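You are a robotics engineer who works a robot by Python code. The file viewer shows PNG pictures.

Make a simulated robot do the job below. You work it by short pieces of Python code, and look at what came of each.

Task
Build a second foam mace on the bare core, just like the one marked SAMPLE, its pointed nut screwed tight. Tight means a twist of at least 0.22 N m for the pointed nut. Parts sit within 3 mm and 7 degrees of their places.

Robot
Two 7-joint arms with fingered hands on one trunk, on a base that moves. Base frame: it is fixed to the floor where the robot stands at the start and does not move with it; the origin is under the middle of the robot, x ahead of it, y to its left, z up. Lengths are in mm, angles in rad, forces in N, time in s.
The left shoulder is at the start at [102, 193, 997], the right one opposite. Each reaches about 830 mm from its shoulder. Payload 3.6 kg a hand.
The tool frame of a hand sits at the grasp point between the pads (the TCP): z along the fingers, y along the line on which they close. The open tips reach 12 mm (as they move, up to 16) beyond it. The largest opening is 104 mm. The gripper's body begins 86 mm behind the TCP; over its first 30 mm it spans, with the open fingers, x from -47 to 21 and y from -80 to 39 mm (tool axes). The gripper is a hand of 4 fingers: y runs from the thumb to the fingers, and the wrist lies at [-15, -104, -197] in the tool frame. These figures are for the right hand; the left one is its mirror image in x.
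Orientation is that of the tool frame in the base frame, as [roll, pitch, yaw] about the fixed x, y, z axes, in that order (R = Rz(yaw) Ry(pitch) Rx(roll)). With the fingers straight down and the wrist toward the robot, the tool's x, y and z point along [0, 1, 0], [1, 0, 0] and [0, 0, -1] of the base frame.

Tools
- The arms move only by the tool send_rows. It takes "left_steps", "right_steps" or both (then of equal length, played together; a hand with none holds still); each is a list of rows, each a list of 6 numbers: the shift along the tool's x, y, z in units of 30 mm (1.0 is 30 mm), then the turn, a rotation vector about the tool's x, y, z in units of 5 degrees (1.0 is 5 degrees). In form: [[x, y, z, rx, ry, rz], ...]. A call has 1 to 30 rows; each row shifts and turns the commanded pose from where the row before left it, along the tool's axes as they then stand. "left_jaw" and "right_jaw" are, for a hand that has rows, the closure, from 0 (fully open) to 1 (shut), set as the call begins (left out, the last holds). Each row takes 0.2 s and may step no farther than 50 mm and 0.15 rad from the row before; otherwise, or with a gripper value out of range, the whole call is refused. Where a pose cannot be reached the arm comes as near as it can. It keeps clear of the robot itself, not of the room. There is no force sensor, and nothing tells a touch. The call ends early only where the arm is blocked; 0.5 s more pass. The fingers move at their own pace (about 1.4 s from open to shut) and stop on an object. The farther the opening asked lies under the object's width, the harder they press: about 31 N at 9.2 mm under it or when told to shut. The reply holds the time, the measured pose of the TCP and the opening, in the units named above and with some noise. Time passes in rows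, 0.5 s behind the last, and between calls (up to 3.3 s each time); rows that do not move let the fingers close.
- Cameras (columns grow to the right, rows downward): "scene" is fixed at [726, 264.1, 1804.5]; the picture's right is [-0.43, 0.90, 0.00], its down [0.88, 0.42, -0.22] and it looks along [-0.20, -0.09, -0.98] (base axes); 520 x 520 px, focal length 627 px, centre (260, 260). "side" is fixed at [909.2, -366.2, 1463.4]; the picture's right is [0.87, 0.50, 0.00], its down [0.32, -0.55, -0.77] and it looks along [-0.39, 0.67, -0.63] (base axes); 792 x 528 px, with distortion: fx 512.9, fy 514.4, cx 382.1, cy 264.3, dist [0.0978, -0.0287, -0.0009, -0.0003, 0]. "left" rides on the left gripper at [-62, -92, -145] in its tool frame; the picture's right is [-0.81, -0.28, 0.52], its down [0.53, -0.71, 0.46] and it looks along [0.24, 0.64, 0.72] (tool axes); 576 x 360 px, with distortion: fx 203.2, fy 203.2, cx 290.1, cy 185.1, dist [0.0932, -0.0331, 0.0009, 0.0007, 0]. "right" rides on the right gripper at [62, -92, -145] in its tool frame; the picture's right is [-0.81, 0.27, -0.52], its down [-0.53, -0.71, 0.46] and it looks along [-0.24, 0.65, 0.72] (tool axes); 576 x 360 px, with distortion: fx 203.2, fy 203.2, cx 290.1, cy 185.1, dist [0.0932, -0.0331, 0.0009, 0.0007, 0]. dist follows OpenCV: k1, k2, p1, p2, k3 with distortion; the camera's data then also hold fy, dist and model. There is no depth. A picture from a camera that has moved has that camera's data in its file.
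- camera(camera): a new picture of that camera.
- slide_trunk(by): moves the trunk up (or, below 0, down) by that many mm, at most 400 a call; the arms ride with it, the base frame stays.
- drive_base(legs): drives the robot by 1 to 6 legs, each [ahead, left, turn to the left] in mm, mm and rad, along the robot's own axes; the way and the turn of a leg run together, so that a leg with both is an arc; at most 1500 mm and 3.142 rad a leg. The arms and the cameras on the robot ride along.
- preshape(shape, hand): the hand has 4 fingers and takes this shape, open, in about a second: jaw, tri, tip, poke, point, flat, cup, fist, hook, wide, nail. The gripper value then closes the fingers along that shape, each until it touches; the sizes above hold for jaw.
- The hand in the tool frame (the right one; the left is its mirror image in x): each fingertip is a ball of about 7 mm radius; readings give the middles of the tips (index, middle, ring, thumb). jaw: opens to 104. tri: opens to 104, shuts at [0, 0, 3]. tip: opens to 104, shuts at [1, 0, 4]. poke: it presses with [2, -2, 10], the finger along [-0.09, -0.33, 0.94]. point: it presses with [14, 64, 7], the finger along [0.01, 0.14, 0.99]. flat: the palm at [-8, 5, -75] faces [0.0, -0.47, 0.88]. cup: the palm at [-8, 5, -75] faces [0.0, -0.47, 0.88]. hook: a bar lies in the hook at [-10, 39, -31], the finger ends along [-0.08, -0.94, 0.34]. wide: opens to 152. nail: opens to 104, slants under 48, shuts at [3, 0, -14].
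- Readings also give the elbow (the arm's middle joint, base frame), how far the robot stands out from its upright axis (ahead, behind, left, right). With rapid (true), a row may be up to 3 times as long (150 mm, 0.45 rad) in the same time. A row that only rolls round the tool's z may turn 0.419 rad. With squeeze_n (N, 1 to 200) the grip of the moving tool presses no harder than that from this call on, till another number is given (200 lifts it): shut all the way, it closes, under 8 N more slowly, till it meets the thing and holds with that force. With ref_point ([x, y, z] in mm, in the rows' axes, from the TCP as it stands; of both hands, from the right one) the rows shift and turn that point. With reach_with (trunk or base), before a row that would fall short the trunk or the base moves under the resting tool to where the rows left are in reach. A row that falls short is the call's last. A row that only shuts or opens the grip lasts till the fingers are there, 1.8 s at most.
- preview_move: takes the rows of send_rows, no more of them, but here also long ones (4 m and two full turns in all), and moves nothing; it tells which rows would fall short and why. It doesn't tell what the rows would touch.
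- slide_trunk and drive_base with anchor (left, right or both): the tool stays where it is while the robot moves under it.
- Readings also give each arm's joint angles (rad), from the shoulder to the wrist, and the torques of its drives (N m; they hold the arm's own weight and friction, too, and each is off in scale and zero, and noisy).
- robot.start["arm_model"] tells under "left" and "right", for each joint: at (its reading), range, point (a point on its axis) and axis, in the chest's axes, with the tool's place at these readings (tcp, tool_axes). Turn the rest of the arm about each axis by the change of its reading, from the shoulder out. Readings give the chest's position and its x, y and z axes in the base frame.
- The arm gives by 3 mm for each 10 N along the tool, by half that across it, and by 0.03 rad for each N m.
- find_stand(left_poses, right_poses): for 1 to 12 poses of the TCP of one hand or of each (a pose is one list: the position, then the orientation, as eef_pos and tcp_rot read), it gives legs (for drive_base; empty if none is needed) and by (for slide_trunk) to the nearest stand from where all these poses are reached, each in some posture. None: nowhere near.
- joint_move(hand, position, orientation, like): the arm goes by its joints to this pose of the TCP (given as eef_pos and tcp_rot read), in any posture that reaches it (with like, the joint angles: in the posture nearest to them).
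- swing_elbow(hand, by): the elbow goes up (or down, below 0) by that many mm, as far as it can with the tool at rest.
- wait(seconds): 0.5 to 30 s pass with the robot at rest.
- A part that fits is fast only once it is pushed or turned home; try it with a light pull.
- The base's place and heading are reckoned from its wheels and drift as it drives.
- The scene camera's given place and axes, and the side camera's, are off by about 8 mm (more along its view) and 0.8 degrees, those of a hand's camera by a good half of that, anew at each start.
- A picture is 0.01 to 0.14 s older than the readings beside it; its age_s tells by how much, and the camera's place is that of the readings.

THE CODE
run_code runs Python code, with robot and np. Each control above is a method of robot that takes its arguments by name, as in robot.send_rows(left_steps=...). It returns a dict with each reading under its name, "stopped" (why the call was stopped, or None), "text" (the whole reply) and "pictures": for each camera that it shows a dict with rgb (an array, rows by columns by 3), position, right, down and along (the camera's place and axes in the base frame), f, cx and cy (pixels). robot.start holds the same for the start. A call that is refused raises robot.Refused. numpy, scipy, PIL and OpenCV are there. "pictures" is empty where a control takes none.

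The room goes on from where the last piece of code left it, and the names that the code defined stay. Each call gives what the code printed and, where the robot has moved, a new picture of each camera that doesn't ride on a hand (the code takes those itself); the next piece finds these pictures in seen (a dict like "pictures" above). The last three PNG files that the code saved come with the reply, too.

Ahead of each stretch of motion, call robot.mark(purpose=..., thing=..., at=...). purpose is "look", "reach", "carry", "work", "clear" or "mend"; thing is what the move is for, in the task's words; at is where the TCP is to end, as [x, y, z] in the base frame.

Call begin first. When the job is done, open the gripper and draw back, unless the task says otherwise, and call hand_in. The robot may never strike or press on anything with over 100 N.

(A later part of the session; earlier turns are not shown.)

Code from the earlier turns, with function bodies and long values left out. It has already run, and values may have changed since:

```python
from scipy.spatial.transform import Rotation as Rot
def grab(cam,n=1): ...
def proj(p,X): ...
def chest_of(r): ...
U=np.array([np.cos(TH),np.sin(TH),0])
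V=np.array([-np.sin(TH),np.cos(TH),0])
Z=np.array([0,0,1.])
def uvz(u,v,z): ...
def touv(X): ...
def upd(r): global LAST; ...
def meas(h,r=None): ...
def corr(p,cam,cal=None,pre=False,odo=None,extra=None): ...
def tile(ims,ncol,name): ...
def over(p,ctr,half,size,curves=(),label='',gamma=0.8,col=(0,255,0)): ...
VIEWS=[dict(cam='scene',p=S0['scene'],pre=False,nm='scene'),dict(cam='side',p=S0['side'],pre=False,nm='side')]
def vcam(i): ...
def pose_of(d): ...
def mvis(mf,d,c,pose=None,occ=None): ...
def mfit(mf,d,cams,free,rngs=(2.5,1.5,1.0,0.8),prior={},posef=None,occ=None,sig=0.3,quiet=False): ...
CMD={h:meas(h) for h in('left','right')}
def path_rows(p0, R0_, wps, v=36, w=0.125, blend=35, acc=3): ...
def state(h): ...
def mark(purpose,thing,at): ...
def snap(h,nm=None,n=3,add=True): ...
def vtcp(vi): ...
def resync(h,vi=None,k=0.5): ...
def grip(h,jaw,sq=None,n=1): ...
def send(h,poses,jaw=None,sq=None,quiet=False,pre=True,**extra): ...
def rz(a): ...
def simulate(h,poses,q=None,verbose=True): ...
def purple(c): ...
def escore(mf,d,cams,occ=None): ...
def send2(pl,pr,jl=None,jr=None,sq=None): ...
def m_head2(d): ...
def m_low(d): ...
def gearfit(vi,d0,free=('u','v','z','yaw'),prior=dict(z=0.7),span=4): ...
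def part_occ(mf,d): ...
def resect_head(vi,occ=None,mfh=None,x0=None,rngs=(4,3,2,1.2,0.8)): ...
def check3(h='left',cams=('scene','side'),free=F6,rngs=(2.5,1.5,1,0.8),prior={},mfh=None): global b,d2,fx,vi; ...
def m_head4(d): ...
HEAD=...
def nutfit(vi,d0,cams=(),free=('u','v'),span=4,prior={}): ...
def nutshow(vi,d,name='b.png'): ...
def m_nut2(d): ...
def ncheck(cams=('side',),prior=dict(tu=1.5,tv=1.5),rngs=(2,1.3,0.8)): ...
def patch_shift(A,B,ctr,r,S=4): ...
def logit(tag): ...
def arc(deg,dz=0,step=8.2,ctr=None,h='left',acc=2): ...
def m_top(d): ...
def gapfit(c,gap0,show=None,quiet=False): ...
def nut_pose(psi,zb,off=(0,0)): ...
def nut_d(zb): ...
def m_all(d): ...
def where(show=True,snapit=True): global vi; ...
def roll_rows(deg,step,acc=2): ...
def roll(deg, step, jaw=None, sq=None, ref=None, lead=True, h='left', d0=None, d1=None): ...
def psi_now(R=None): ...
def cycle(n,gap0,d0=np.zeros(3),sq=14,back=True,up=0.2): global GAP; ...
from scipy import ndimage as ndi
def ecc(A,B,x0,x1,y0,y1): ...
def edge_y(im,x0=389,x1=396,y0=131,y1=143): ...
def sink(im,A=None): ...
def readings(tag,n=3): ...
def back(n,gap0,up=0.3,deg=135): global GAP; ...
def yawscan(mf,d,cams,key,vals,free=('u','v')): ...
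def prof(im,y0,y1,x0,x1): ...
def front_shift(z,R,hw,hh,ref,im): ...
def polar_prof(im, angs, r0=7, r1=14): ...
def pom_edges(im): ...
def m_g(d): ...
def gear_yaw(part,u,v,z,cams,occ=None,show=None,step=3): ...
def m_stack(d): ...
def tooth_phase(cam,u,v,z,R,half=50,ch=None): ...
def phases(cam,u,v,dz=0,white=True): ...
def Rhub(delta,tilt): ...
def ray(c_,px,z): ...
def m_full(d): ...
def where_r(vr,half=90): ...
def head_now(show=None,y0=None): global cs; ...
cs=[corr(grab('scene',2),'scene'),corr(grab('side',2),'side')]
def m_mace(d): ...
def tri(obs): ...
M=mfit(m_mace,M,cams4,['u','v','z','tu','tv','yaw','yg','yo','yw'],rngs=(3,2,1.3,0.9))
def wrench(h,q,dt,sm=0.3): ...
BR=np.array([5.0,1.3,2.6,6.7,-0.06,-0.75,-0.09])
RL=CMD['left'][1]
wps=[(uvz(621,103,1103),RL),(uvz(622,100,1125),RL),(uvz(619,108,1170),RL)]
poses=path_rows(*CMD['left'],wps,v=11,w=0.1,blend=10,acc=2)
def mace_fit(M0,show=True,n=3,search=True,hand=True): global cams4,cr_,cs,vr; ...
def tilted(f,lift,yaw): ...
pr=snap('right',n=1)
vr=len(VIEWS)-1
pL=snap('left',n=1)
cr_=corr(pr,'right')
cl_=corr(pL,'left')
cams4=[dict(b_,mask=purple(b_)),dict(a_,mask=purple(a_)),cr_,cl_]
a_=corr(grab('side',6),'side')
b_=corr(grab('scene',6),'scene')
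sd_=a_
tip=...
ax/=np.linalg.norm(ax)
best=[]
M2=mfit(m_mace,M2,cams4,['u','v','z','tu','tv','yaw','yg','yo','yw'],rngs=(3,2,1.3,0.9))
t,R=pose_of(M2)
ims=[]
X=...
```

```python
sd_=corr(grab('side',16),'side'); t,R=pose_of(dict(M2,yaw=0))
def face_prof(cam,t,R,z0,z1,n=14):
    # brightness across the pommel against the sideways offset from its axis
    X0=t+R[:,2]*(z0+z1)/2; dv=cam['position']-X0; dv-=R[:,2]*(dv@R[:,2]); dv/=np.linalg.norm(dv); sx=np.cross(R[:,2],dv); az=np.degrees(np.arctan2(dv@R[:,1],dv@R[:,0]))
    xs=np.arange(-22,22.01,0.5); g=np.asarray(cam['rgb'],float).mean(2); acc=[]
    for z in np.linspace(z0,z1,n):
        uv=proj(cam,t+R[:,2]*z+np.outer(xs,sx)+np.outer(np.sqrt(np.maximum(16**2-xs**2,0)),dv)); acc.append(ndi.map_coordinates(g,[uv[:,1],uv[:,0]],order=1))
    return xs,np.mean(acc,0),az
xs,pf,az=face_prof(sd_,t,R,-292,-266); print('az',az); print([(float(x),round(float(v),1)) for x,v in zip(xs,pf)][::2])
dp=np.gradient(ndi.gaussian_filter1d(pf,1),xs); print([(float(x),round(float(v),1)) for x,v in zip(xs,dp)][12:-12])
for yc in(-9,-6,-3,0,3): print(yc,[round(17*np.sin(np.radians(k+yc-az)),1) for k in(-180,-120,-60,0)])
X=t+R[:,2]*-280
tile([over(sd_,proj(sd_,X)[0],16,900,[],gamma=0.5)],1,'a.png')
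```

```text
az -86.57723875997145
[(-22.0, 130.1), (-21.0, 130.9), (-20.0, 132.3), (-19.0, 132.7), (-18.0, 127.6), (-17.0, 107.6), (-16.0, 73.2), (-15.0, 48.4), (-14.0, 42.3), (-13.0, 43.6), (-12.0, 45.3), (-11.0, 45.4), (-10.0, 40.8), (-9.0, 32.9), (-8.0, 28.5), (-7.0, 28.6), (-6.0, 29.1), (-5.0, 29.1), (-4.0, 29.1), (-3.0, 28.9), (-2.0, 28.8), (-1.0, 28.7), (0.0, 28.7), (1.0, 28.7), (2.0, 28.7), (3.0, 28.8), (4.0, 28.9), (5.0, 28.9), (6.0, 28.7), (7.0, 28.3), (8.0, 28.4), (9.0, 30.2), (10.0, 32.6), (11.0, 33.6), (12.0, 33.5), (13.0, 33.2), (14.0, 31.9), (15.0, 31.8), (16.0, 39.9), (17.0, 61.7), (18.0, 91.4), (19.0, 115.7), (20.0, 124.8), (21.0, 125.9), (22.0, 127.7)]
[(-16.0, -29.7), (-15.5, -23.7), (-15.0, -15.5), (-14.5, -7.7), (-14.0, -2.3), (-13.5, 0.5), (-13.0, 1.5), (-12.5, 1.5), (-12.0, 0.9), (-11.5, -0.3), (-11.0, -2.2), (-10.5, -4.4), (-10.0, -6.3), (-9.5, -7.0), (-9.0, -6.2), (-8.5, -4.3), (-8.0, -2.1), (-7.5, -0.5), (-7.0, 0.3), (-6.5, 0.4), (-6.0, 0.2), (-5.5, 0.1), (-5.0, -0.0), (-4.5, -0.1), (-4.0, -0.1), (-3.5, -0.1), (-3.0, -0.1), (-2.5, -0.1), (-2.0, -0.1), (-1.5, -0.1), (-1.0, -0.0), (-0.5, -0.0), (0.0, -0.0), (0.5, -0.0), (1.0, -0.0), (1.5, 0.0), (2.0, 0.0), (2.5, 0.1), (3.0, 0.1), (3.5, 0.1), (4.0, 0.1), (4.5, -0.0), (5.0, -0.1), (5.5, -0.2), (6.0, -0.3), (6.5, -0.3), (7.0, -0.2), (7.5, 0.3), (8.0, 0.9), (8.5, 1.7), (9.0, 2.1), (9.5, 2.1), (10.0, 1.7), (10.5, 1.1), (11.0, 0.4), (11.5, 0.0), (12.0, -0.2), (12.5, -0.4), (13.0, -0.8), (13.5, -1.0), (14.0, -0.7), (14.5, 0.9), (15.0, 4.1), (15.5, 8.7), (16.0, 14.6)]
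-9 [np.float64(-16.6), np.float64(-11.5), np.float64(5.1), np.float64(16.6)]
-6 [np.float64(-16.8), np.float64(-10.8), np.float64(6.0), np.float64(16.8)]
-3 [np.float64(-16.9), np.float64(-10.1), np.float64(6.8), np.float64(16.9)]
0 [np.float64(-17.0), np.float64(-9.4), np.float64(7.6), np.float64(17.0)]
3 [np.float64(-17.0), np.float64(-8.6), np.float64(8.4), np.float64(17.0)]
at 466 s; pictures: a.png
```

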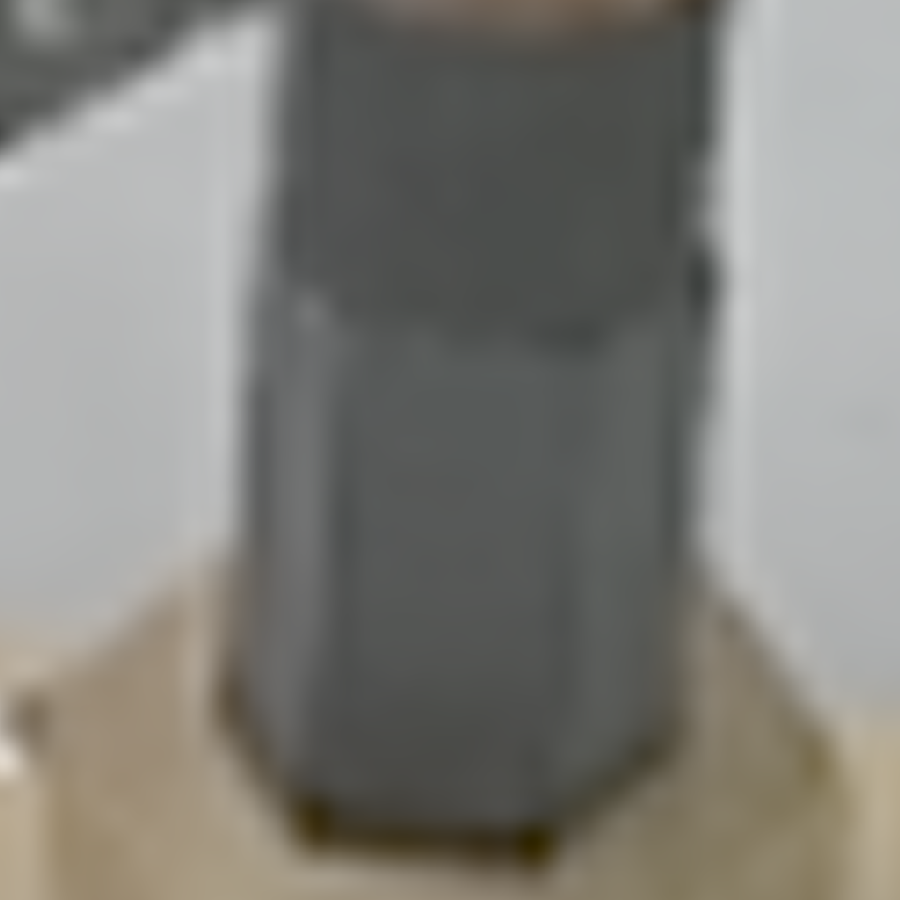

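```python
t,R=pose_of(M2); ax=R[:,2]
def Rtube(delta,ax):
    z=rz(delta)@V; z=z-ax*(z@ax); z/=np.linalg.norm(z); return np.c_[ax,np.cross(z,ax),z]
RG=Rtube(-6,ax); GC=np.array([0,-1.2,-2.0]); gp=t+ax*-111; G=gp-RG@GC; preG=G-RG[:,2]*44
print(touv(G),touv(preG))
pr_=path_rows(*CMD['right'],[(CMD['right'][0]+uvz(0,-7,-5),CMD['right'][1]),(preG,RG)],v=8,w=0.07,blend=4,acc=2)
hov=nut_pose(30,1080.4+92)
pl_=path_rows(*CMD['left'],[hov],v=15,w=0.125,acc=2)
print(len(pr_),len(pl_)); CH=chest_of(LAST); q=simulate('right',pr_); simulate('left',pl_)
tp=np.array(LAST['right_fingertips'])
for p_,R_ in pr_: loc=(p_+tp@R_.T-t)@R; print([(round(float(np.hypot(*b[:2]))),round(float(b[2]))) for b in loc])
for dl in(-6,8,20,30): print(dl,end=' '); q=simulate('right',[(uvz(614.4,111.3,951)-Rtube(dl,Z)@GC,Rtube(dl,Z))]*3,q)
```

```text
[625.121 137.455 975.815] [620.771  94.042 981.501]
8 7
end q [ 0.91  0.83 -1.12  2.29  2.74  0.55 -0.45] elbow [ 407. -367.  990.] min margin 0.13 err 0.0 torso 336 clear [-33. 147. 123.]
end q [ 2.81  0.48 -1.71  2.04  1.68 -1.71  1.91] elbow [ 448.  354. 1392.] min margin 0.16 err 0.0 torso 216 clear [ 44. 139. 398.]
[(34, -98), (88, -126), (91, -146), (39, -100)]
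[(38, -102), (92, -129), (96, -148), (42, -103)]
[(38, -103), (94, -127), (98, -147), (43, -105)]
[(39, -105), (96, -126), (101, -145), (42, -106)]
[(39, -106), (97, -124), (103, -143), (42, -107)]
[(40, -107), (98, -122), (105, -141), (42, -108)]
[(41, -109), (99, -120), (107, -138), (42, -109)]
[(41, -109), (100, -119), (108, -137), (42, -109)]
-6 end q [ 0.64  0.65 -0.94  2.12  2.36  0.32 -0.28] elbow [ 355. -328.  935.] min margin 0.39 err 0.0 torso 345 clear [-33. 140. 121.]
8 end q [ 0.78  0.72 -0.97  2.01  2.46  0.02 -0.23] elbow [ 388. -342.  958.] min margin 0.41 err 0.0 torso 388 clear [-33. 140. 130.]
20 end q [ 0.9   0.72 -1.    1.88  2.5  -0.27 -0.19] elbow [ 415. -340.  971.] min margin 0.36 err 0.0 torso 418 clear [-33. 141. 134.]
30 end q [ 1.    0.68 -1.03  1.74  2.53 -0.51 -0.16] elbow [ 439. -329.  979.] min margin 0.34 err 0.0 torso 435 clear [-33. 136. 134.]
at 466 s; pictures: none, as the robot has not moved
```

```python
mark('mend','foam mace',G)
send2(pl_,pr_,jl=0.5)
a_=corr(grab('side',1),'side'); print('moved',patch_shift(sd_['rgb'],a_['rgb'],(402,150),(30,20)))
pr=snap('right',n=3); vr=len(VIEWS)-1
def resect_m(vr,Mx):
    global HEAD
    keep_=HEAD; HEAD=Mx
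    try: resect_head(vr,None,m_mace)
    finally: HEAD=keep_
    h=VIEWS[vr]['cam']; t,R=vtcp(vr); print('true tcp',touv(t).round(2),'cmd',touv(CMD[h][0]).round(2),'meas',touv(meas(h)[0]).round(2),'dR true-cmd',touv(np.degrees(Rot.from_matrix(R@CMD[h][1].T).as_rotvec())).round(2))
    c_=vcam(vr); x=mvis(m_mace,Mx,c_); X=pose_of(Mx)[0]-Z*70; return over(c_,proj(c_,X)[0],130,800,[x[2][x[4]]],gamma=0.7)
tile([resect_m(vr,M2)],1,'a.png')
```

```text
every row is in reach
left fingertips at the last pose, as now bent (base frame): [[528.0, 332.0, 1188.0], [515.0, 342.0, 1190.0], [503.0, 352.0, 1253.0], [535.0, 351.0, 1194.0]]
right fingertips at the last pose, as now bent (base frame): [[542.0, 330.0, 983.0], [549.0, 274.0, 981.0], [548.0, 264.0
None
left t=468.2 uvz [ 615.2  111.3 1188.5] err [-0.8 -1.   0.8] [-0.35  0.03  0.62] open 51.3 tips [-8.4, 32.8, 4.8] [0.2, -34.1, 3.0] 
   q [ 2.74  0.48 -1.64  2.04  1.66 -1.78  1.93] elbow [ 460.  356. 1377.] chest z 1199.4
right t=468.2 uvz [621.8  94.6 980.6] err [ 1.1  0.6 -0.9] [ 0.12 -0.19 -0.2 ] open 0.1 tips [3.2, 5.3, 4.1] [-0.3, -5.7, 3.0] 
   q [ 0.95  0.84 -1.17  2.29  2.69  0.57 -0.39] elbow [ 414. -369.  996.] chest z 1199.4
moved (array([-0.75 ,  0.625]), np.float32(0.9631272))
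resect [-2.7   2.53  5.1   0.75  0.02 -3.62] score 255 of 469
true tcp [622.03  99.73 981.15] cmd [620.77  94.04 981.5 ] meas [621.85  94.63 980.6 ] dR true-cmd [ 0.13 -0.31 -0.32]
at 469 s; pictures: scene, side, a.png
```

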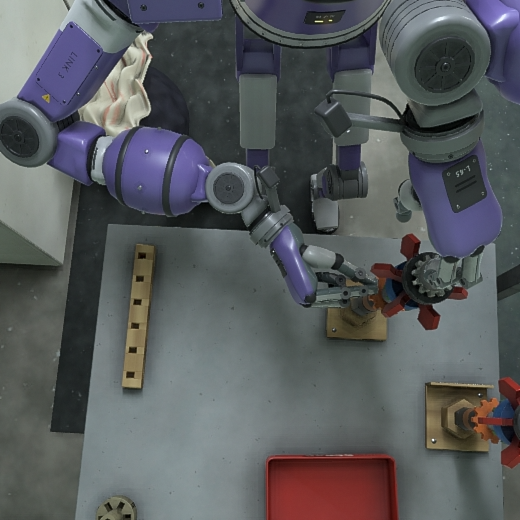

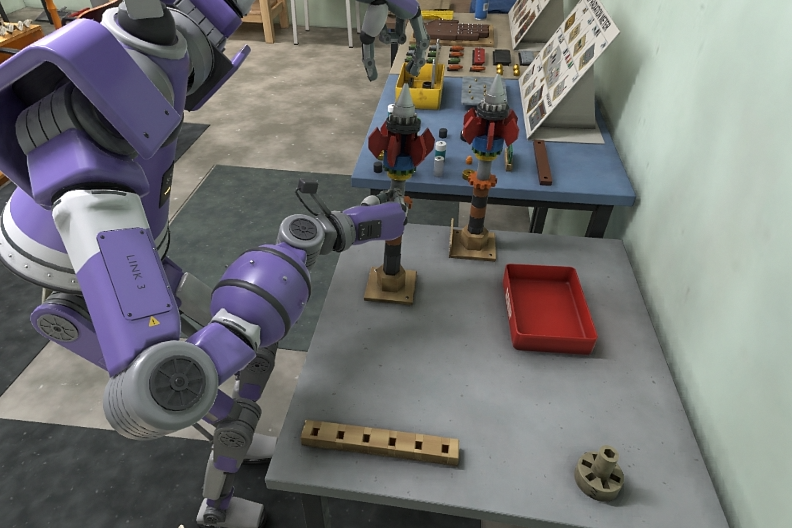

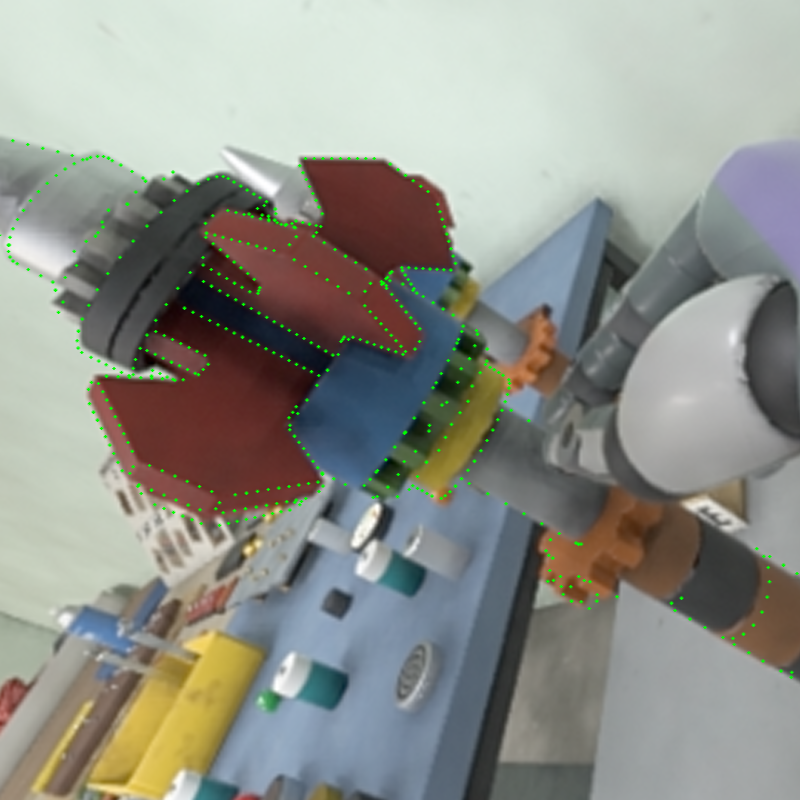

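```python
M3=mace_fit([M2,dict(M2,v=M2['v']-4,u=M2['u']-1,tu=M2['tu']+0.7)],search=False,n=2)
a_=corr(grab('side',1),'side'); print('moved',patch_shift(cs[1]['rgb'],a_['rgb'],(402,150),(30,20)))
```

```text
[670, 707]
u=628.18(0.02) v=143.21(0.03) z=1087.97(0.03) tu=-5.92(0.02) tv=2.52(0.02) yaw=15.36(0.03) n [690, 696, 535] cost 0.87
pommel top [616.7 116.3 828.4]
right tips r,z [(np.float64(33.9), np.float64(-108.9)), (np.float64(34.3), np.float64(-112.3))]
moved (array([0., 0.]), np.float32(0.9990854))
at 471 s; pictures: a.png
```

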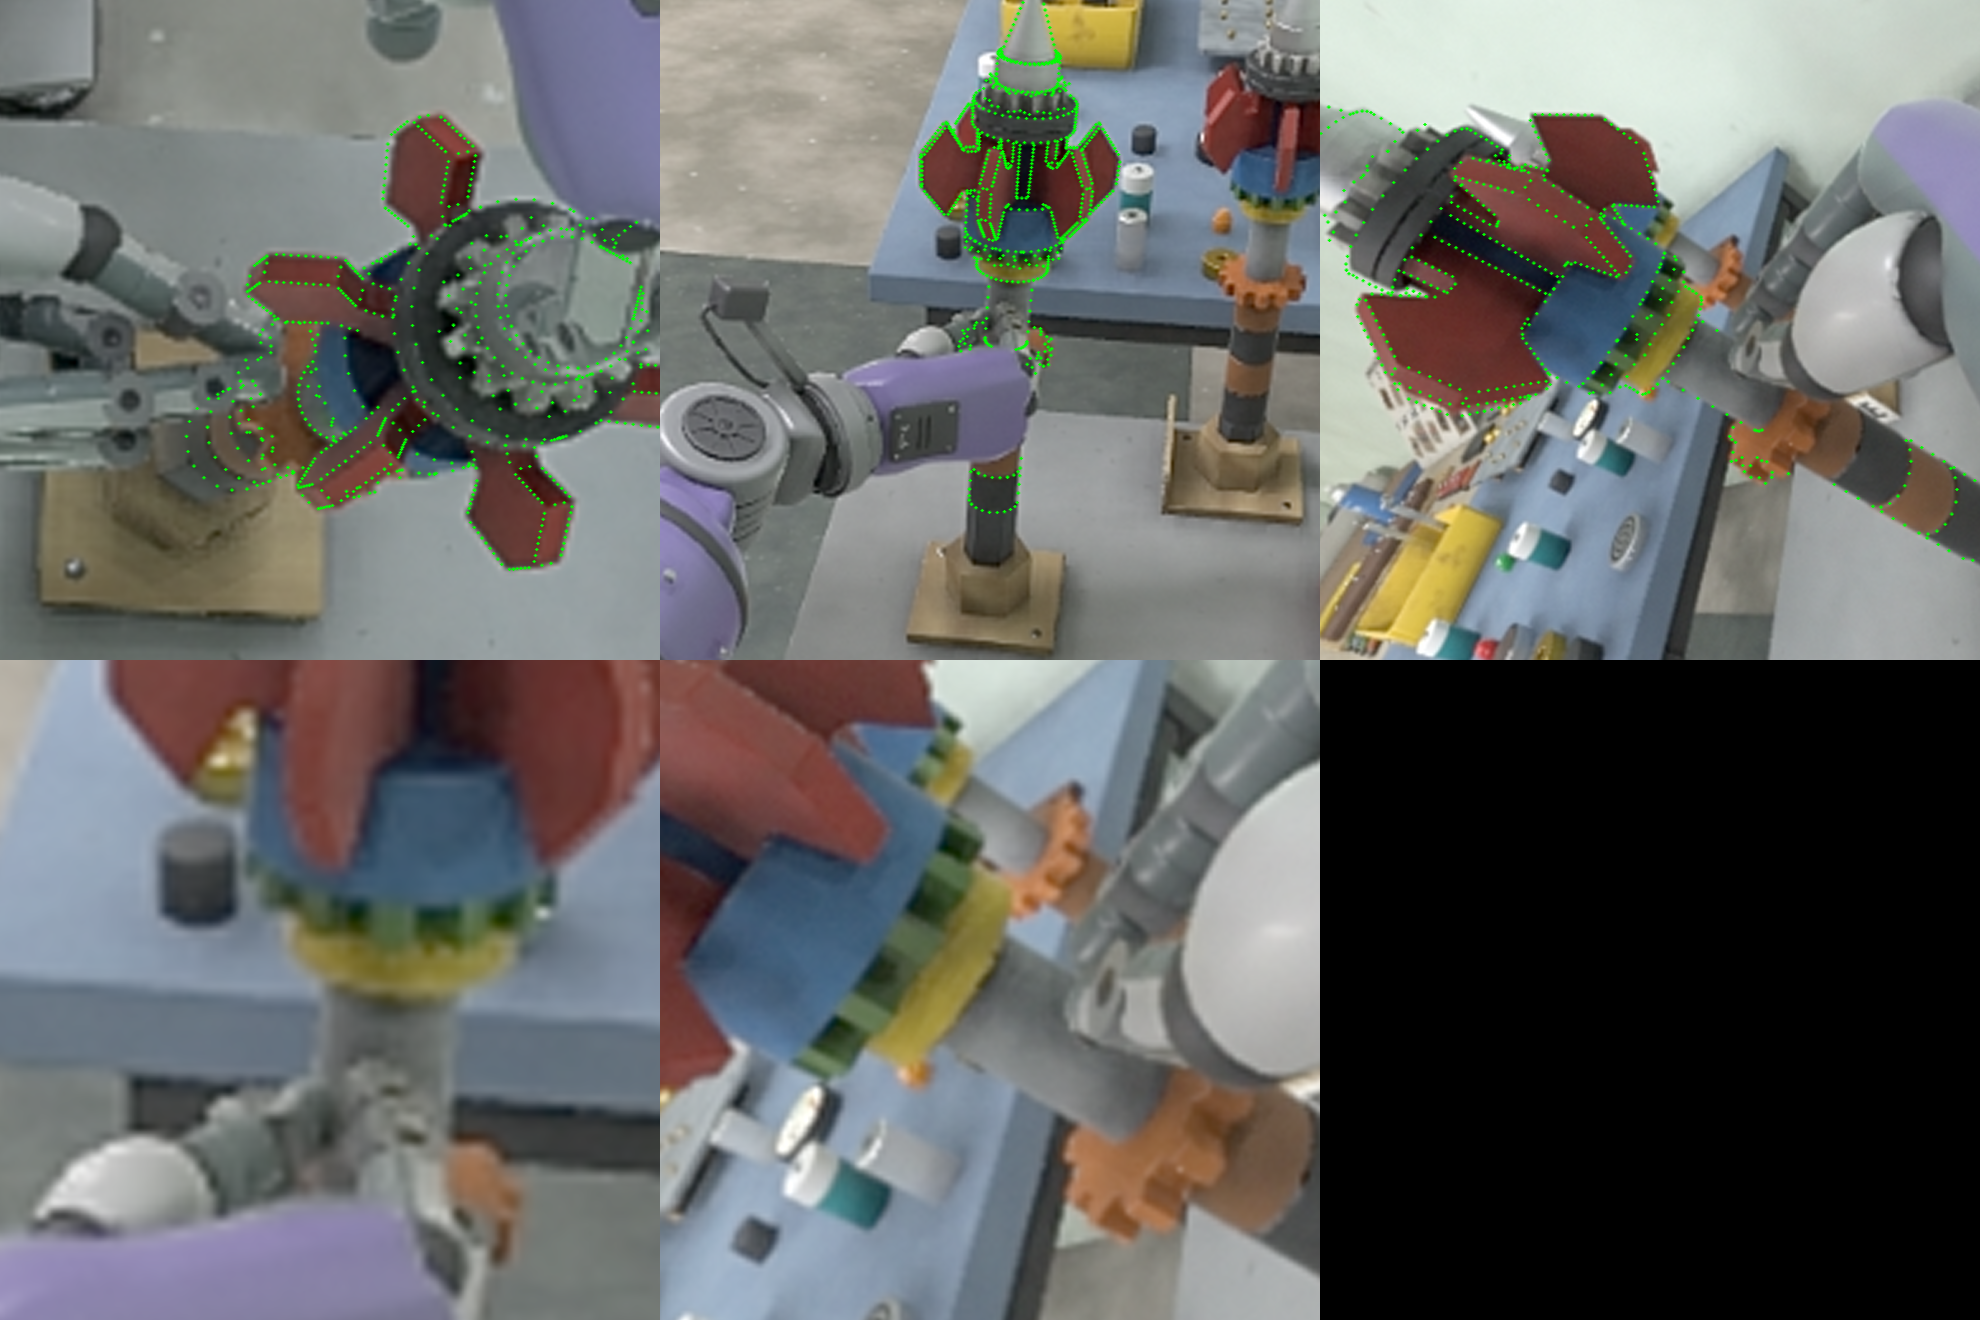

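```python
im=resect_m(vr,M3); resync('right',vr,1.0)
t,R=pose_of(M3); ax=R[:,2]; RG=Rtube(-6,ax); gp=t+ax*-112; G=gp-RG@GC; print(touv(G))
poses=[CMD['right']]+path_rows(*CMD['right'],[(G,RG)],v=11,w=0.07,acc=2)
mark('mend','foam mace',G)
grip('right',0.42)
send('right',poses[1:])
M3=mace_fit([M3],search=False,n=2)
t,R=pose_of(M3); im=resect_m(vr,M3); tt,Rt=vtcp(vr); print('tube in tool',(Rt.T@(t+R[:,2]*-112-tt)).round(1))
```

```text
resect [-0.56  0.03  0.93 -0.44  0.77  0.14] score 292 of 507
true tcp [620.98  94.67 982.21] cmd [620.77  94.04 981.5 ] meas [621.85  94.63 980.6 ] dR true-cmd [ 0.25 -0.11 -0.37]
[624.645 133.511 976.418]
right t=472.2 uvz [621.8  94.8 980.7] err [ 0.8  0.1 -1.5] [-0.13 -0.08  0.17] open 58.2 tips [-0.6, 36.6, 4.4] [-0.8, -37.9, 3.1] 
   q [ 0.95  0.84 -1.17  2.29  2.69  0.57 -0.39] elbow [ 414. -369.  996.] chest z 1199.4
{"right joints allow a turn about the tool's z of": [0.175, -0.349]}
right t=473.7 uvz [625.8 132.8 977.3] err [ 1.1 -0.7  0.9] [0.01 0.22 0.33] open 58.3 tips [-0.6, 36.6, 4.4] [-0.8, -37.9, 3.1] 
   q [ 0.98  0.7  -1.21  2.21  2.68  0.6  -0.42] elbow [ 428. -332.  973.] chest z 1199.4
[656]
u=628.12(0.02) v=143.34(0.03) z=1087.47(0.03) tu=-6.01(0.02) tv=2.69(0.02) yaw=15.41(0.03) n [673, 694, 429] cost 0.87
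pommel top [615.9 116.  828. ]
right tips r,z [(np.float64(39.7), np.float64(-111.3)), (np.float64(35.5), np.float64(-111.4))]
resect [-1.   -0.27  1.5  -0.48  0.35  1.19] score 241 of 432
true tcp [625.02 132.99 977.45] cmd [624.64 133.51 976.42] meas [625.77 132.84 977.3 ] dR true-cmd [0.04 0.31 0.22]
tube in tool [-1.5 -2.  -1.4]
at 474 s; pictures: scene, side, a.png
```

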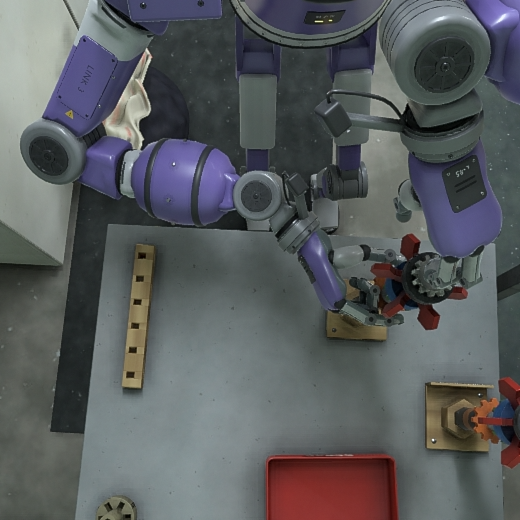

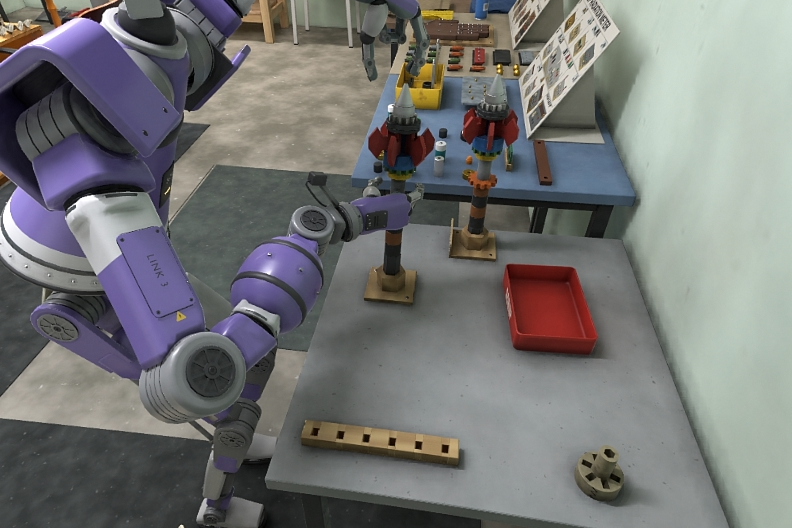

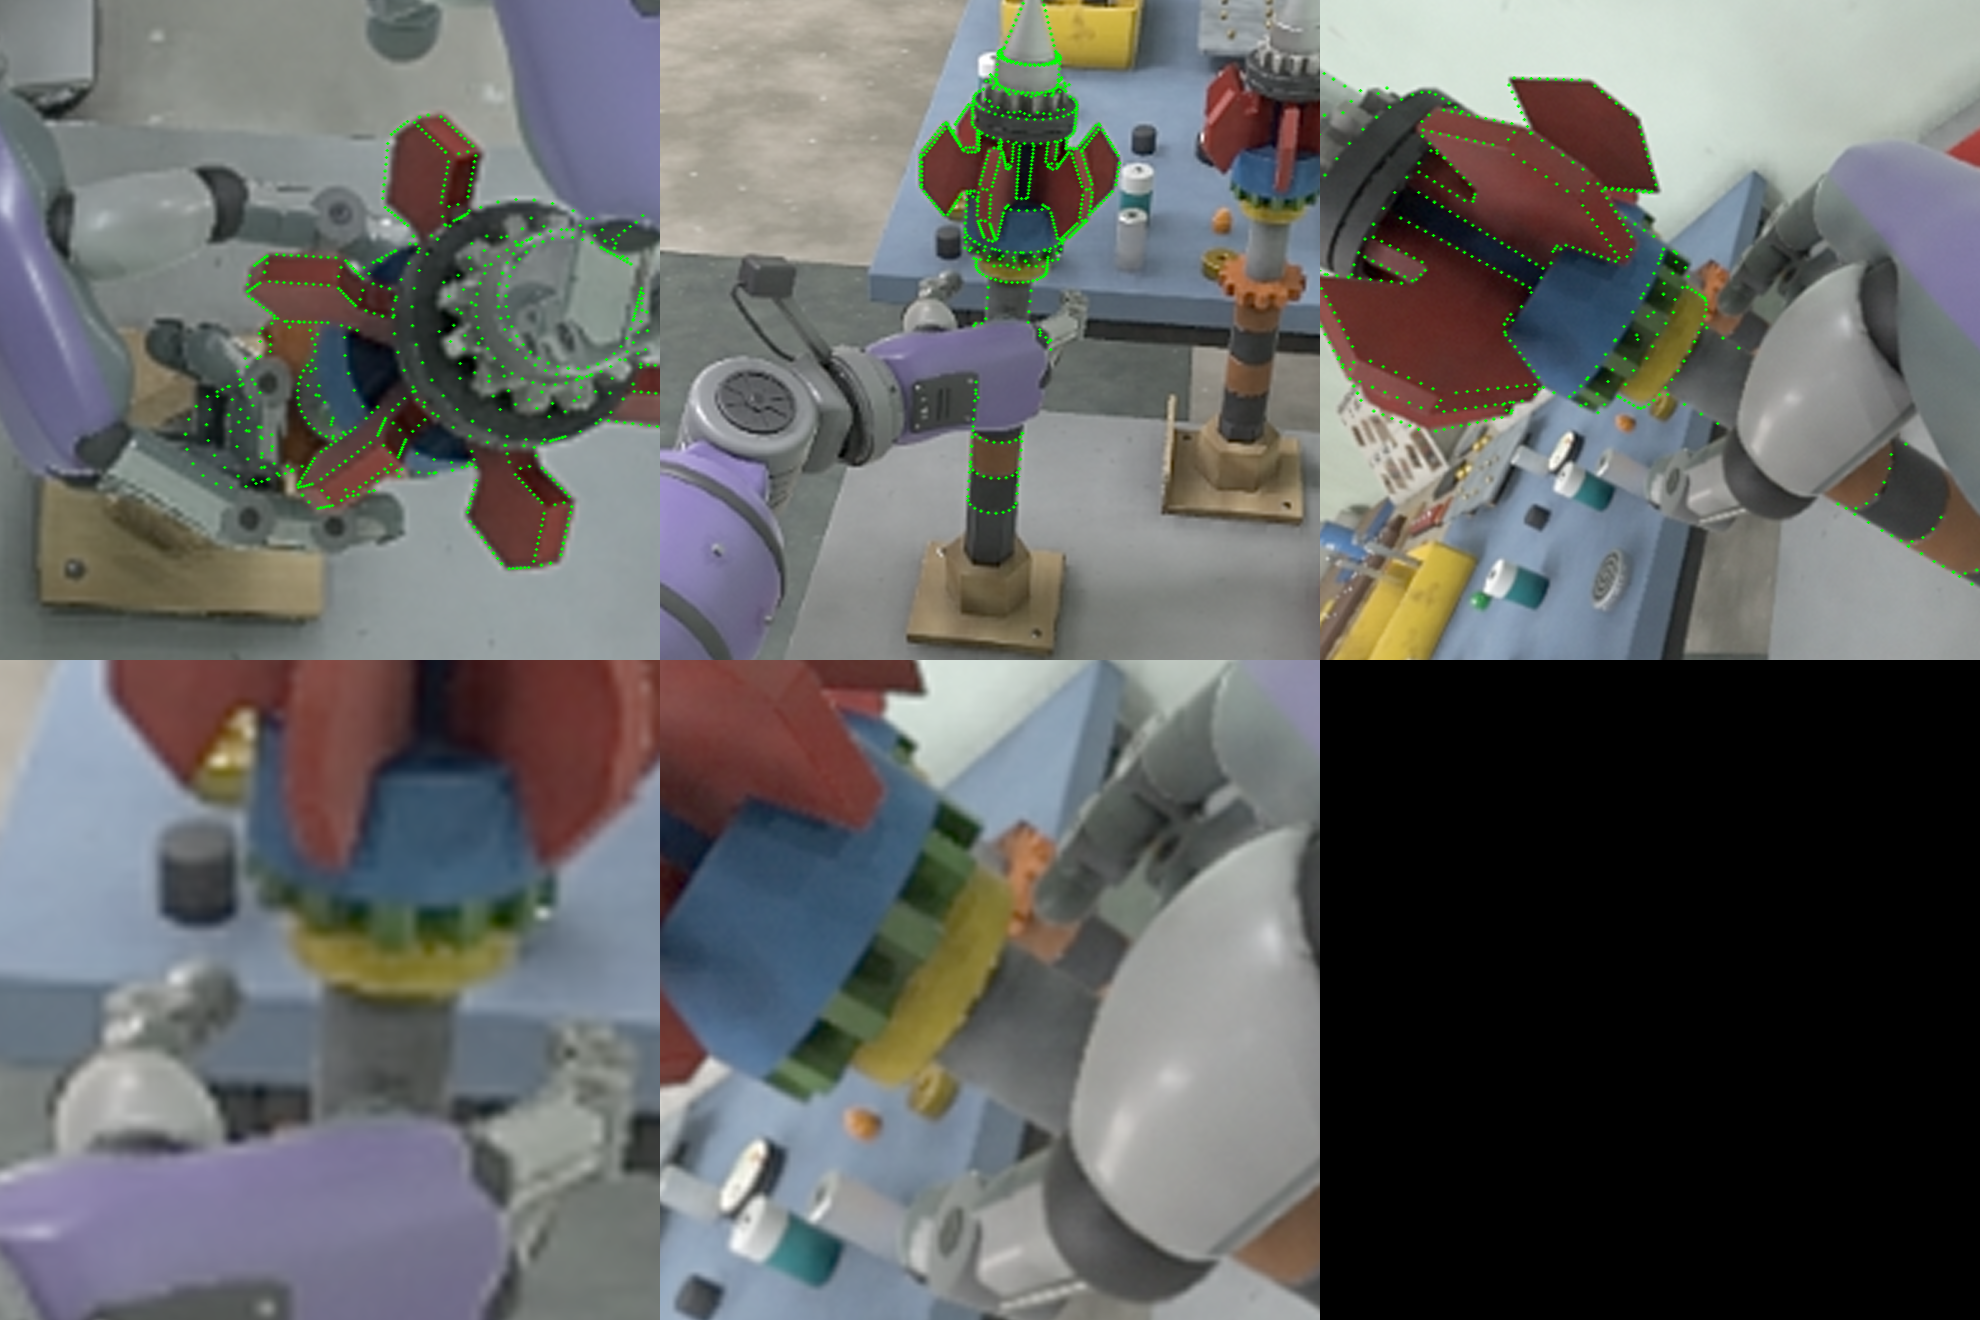

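```python
grip('right',0.83,12); print(LAST['right_fingertips'])
M4=mace_fit([M3],search=False,n=1)
t,R=pose_of(M4); im=resect_m(vr,M4); tt,Rt=vtcp(vr); print('tube in tool',(Rt.T@(t+R[:,2]*-112-tt)).round(1))
```

```text
right t=475.2 uvz [625.9 132.6 976.9] err [ 1.2 -0.9  0.5] [0.01 0.22 0.45] open 19.2 tips [0.6, 12.1, 3.0] [0.5, -14.9, 2.3] 
   q [ 0.98  0.7  -1.21  2.21  2.68  0.6  -0.41] elbow [ 431. -334.  974.] chest z 1199.4
[[0.6, 12.1, 3.0], [-8.8, -3.0, -49.4], [-24.9, -7.3, -57.3], [0.5, -14.9, 2.3]]
[668]
u=627.32(0.02) v=138.36(0.03) z=1087.30(0.02) tu=-5.18(0.03) tv=2.38(0.02) yaw=16.52(0.03) n [673, 686, 431] cost 0.87
pommel top [616.5 114.8 827.4]
right tips r,z [(np.float64(16.6), np.float64(-109.9)), (np.float64(13.9), np.float64(-109.9))]
resect [ 0.04  0.   -0.16 -0.22 -0.35 -0.1 ] score 242 of 421
true tcp [625.05 132.09 977.15] cmd [624.64 133.51 976.42] meas [625.88 132.58 976.9 ] dR true-cmd [0.05 0.22 0.49]
tube in tool [-1.8 -2.  -3.9]
at 476 s; pictures: scene, side, a.png
```

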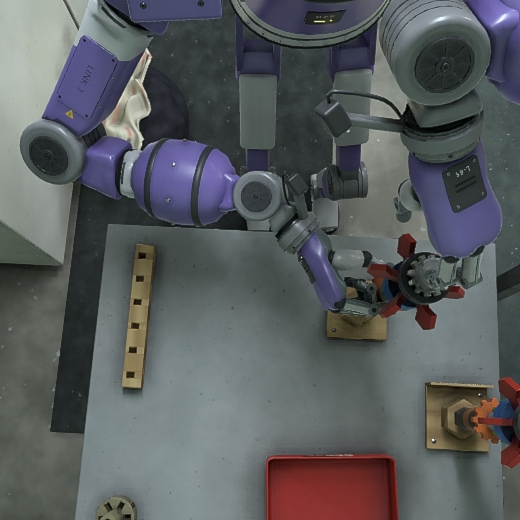

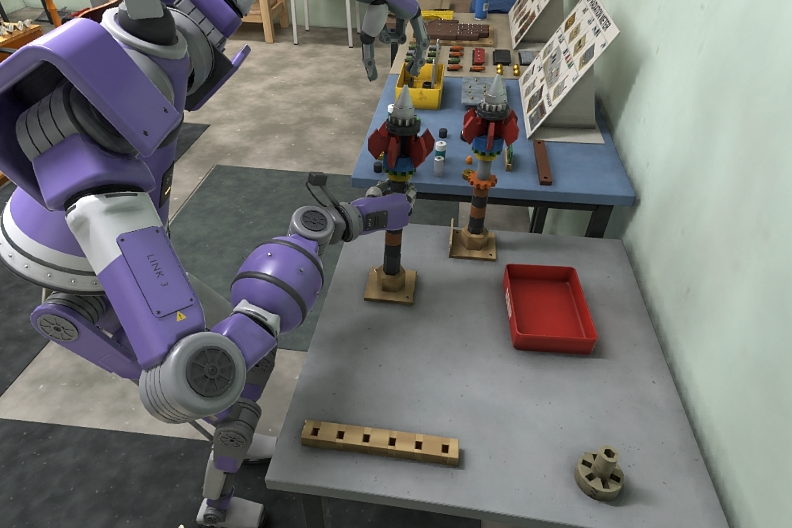

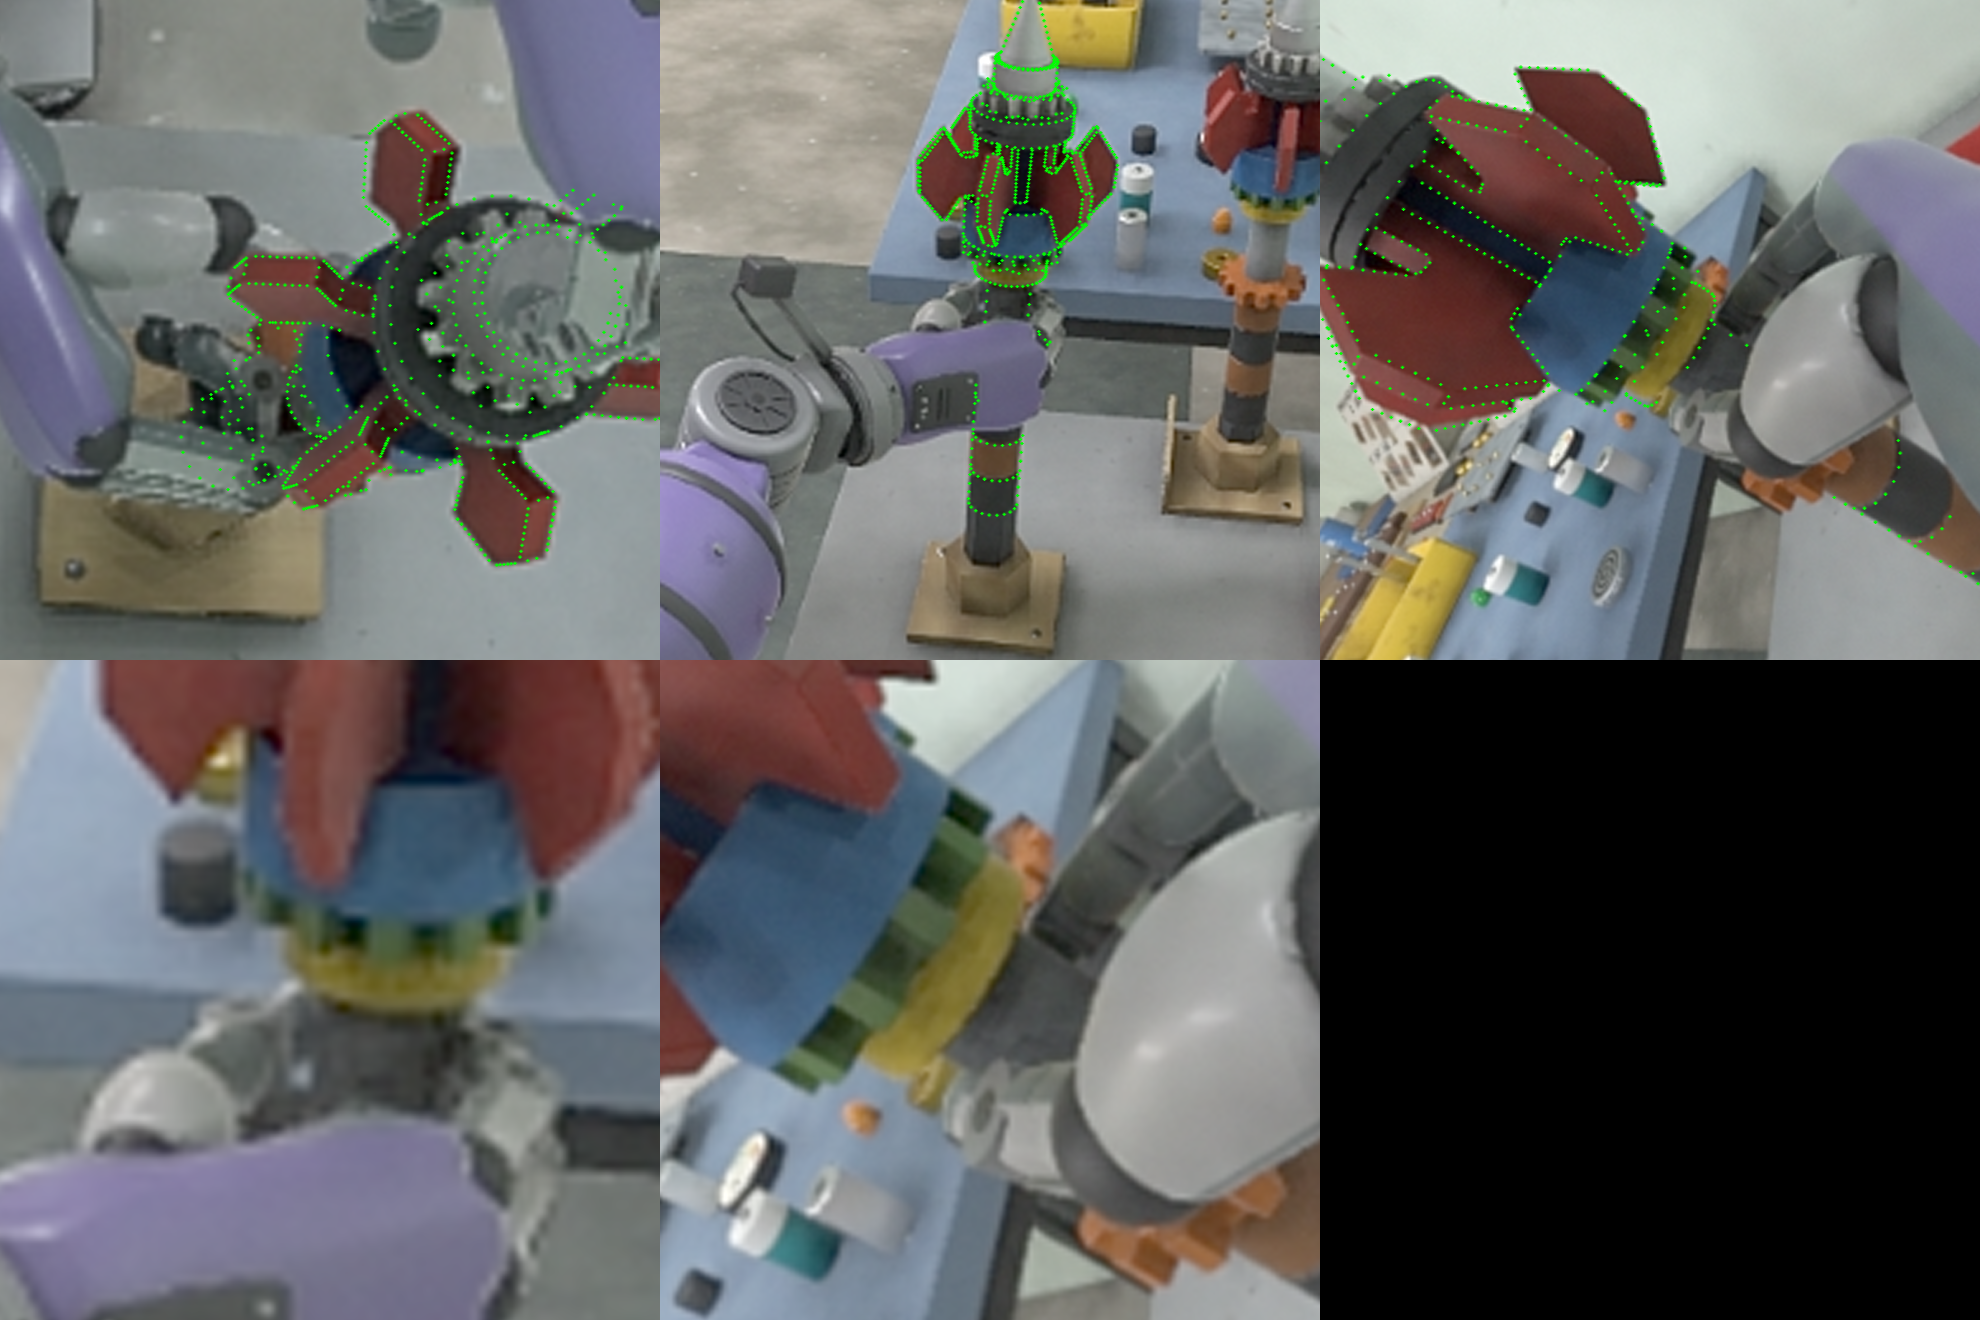

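```python
resync('right',vr,1.0)
t,R=pose_of(M4); ax=R[:,2]; piv=t+ax*(785-t[2])/ax[2]; print('pivot',touv(piv))
tube=t+ax*-112; p0,R0_=CMD['right']; TC=R0_.T@(tube-p0); L_=np.linalg.norm(tube-piv)
R1=Rtube(-5,Z); p1=uvz(614.4,111.2,785+L_-2)-R1@TC; print(touv(p1),TC)
poses=path_rows(p0,R0_,[(p1,R1)],v=6,w=0.03,acc=2); print(len(poses))
mark('mend','foam mace',p1)
send('right',poses)
M5=mace_fit([dict(M4,u=614.5,v=111.2,z=1086.8,tu=0,tv=0),dict(M4,u=615.5,v=114,z=1086.8,tu=-0.5,tv=0.2)],search=False,n=1)
wrench('right',LAST['right_joint angles'],np.array(LAST['right_joint torques'])-BR); print(LAST['right_joint torques'])
```

```text
pivot [614.678 110.934 785.   ]
[616.693 114.899 976.6  ] [-1.797 -1.961 -3.884]
5
{"right joints allow a turn about the tool's z of": [0.349, -0.175]}
right t=477.8 uvz [617.9 115.2 975.3] err [ 1.2  0.3 -1.3] [-0.18 -0.28 -0.39] open 18.0 tips [1.3, 15.4, 4.3] [1.4, -16.2, 3.8] 
   q [ 0.78  0.71 -1.05  2.18  2.42  0.43 -0.26] elbow [ 386. -338.  957.] chest z 1199.4
[528, 529]
u=616.82(0.03) v=110.28(0.03) z=1081.78(0.04) tu=0.24(0.03) tv=0.68(0.02) yaw=16.17(0.03) n [669, 575, 349] cost 0.76
pommel top [613.7 111.4 820.6]
right tips r,z [(np.float64(19.5), np.float64(-104.9)), (np.float64(16.6), np.float64(-105.4))]
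right force on hand uvz [-2.5  0.4 -2.7] moment [-0.04  0.23  0.05] sd [1.   2.11 0.97 0.26 0.08 0.23] res [-0.11 -0.09 -0.12 -0.2  -0.11 -0.01  0.02]
[6.6, 0.96, 4.36, 6.96, -0.55, -0.4, -0.09]
at 479 s; pictures: scene, side, a.png
```

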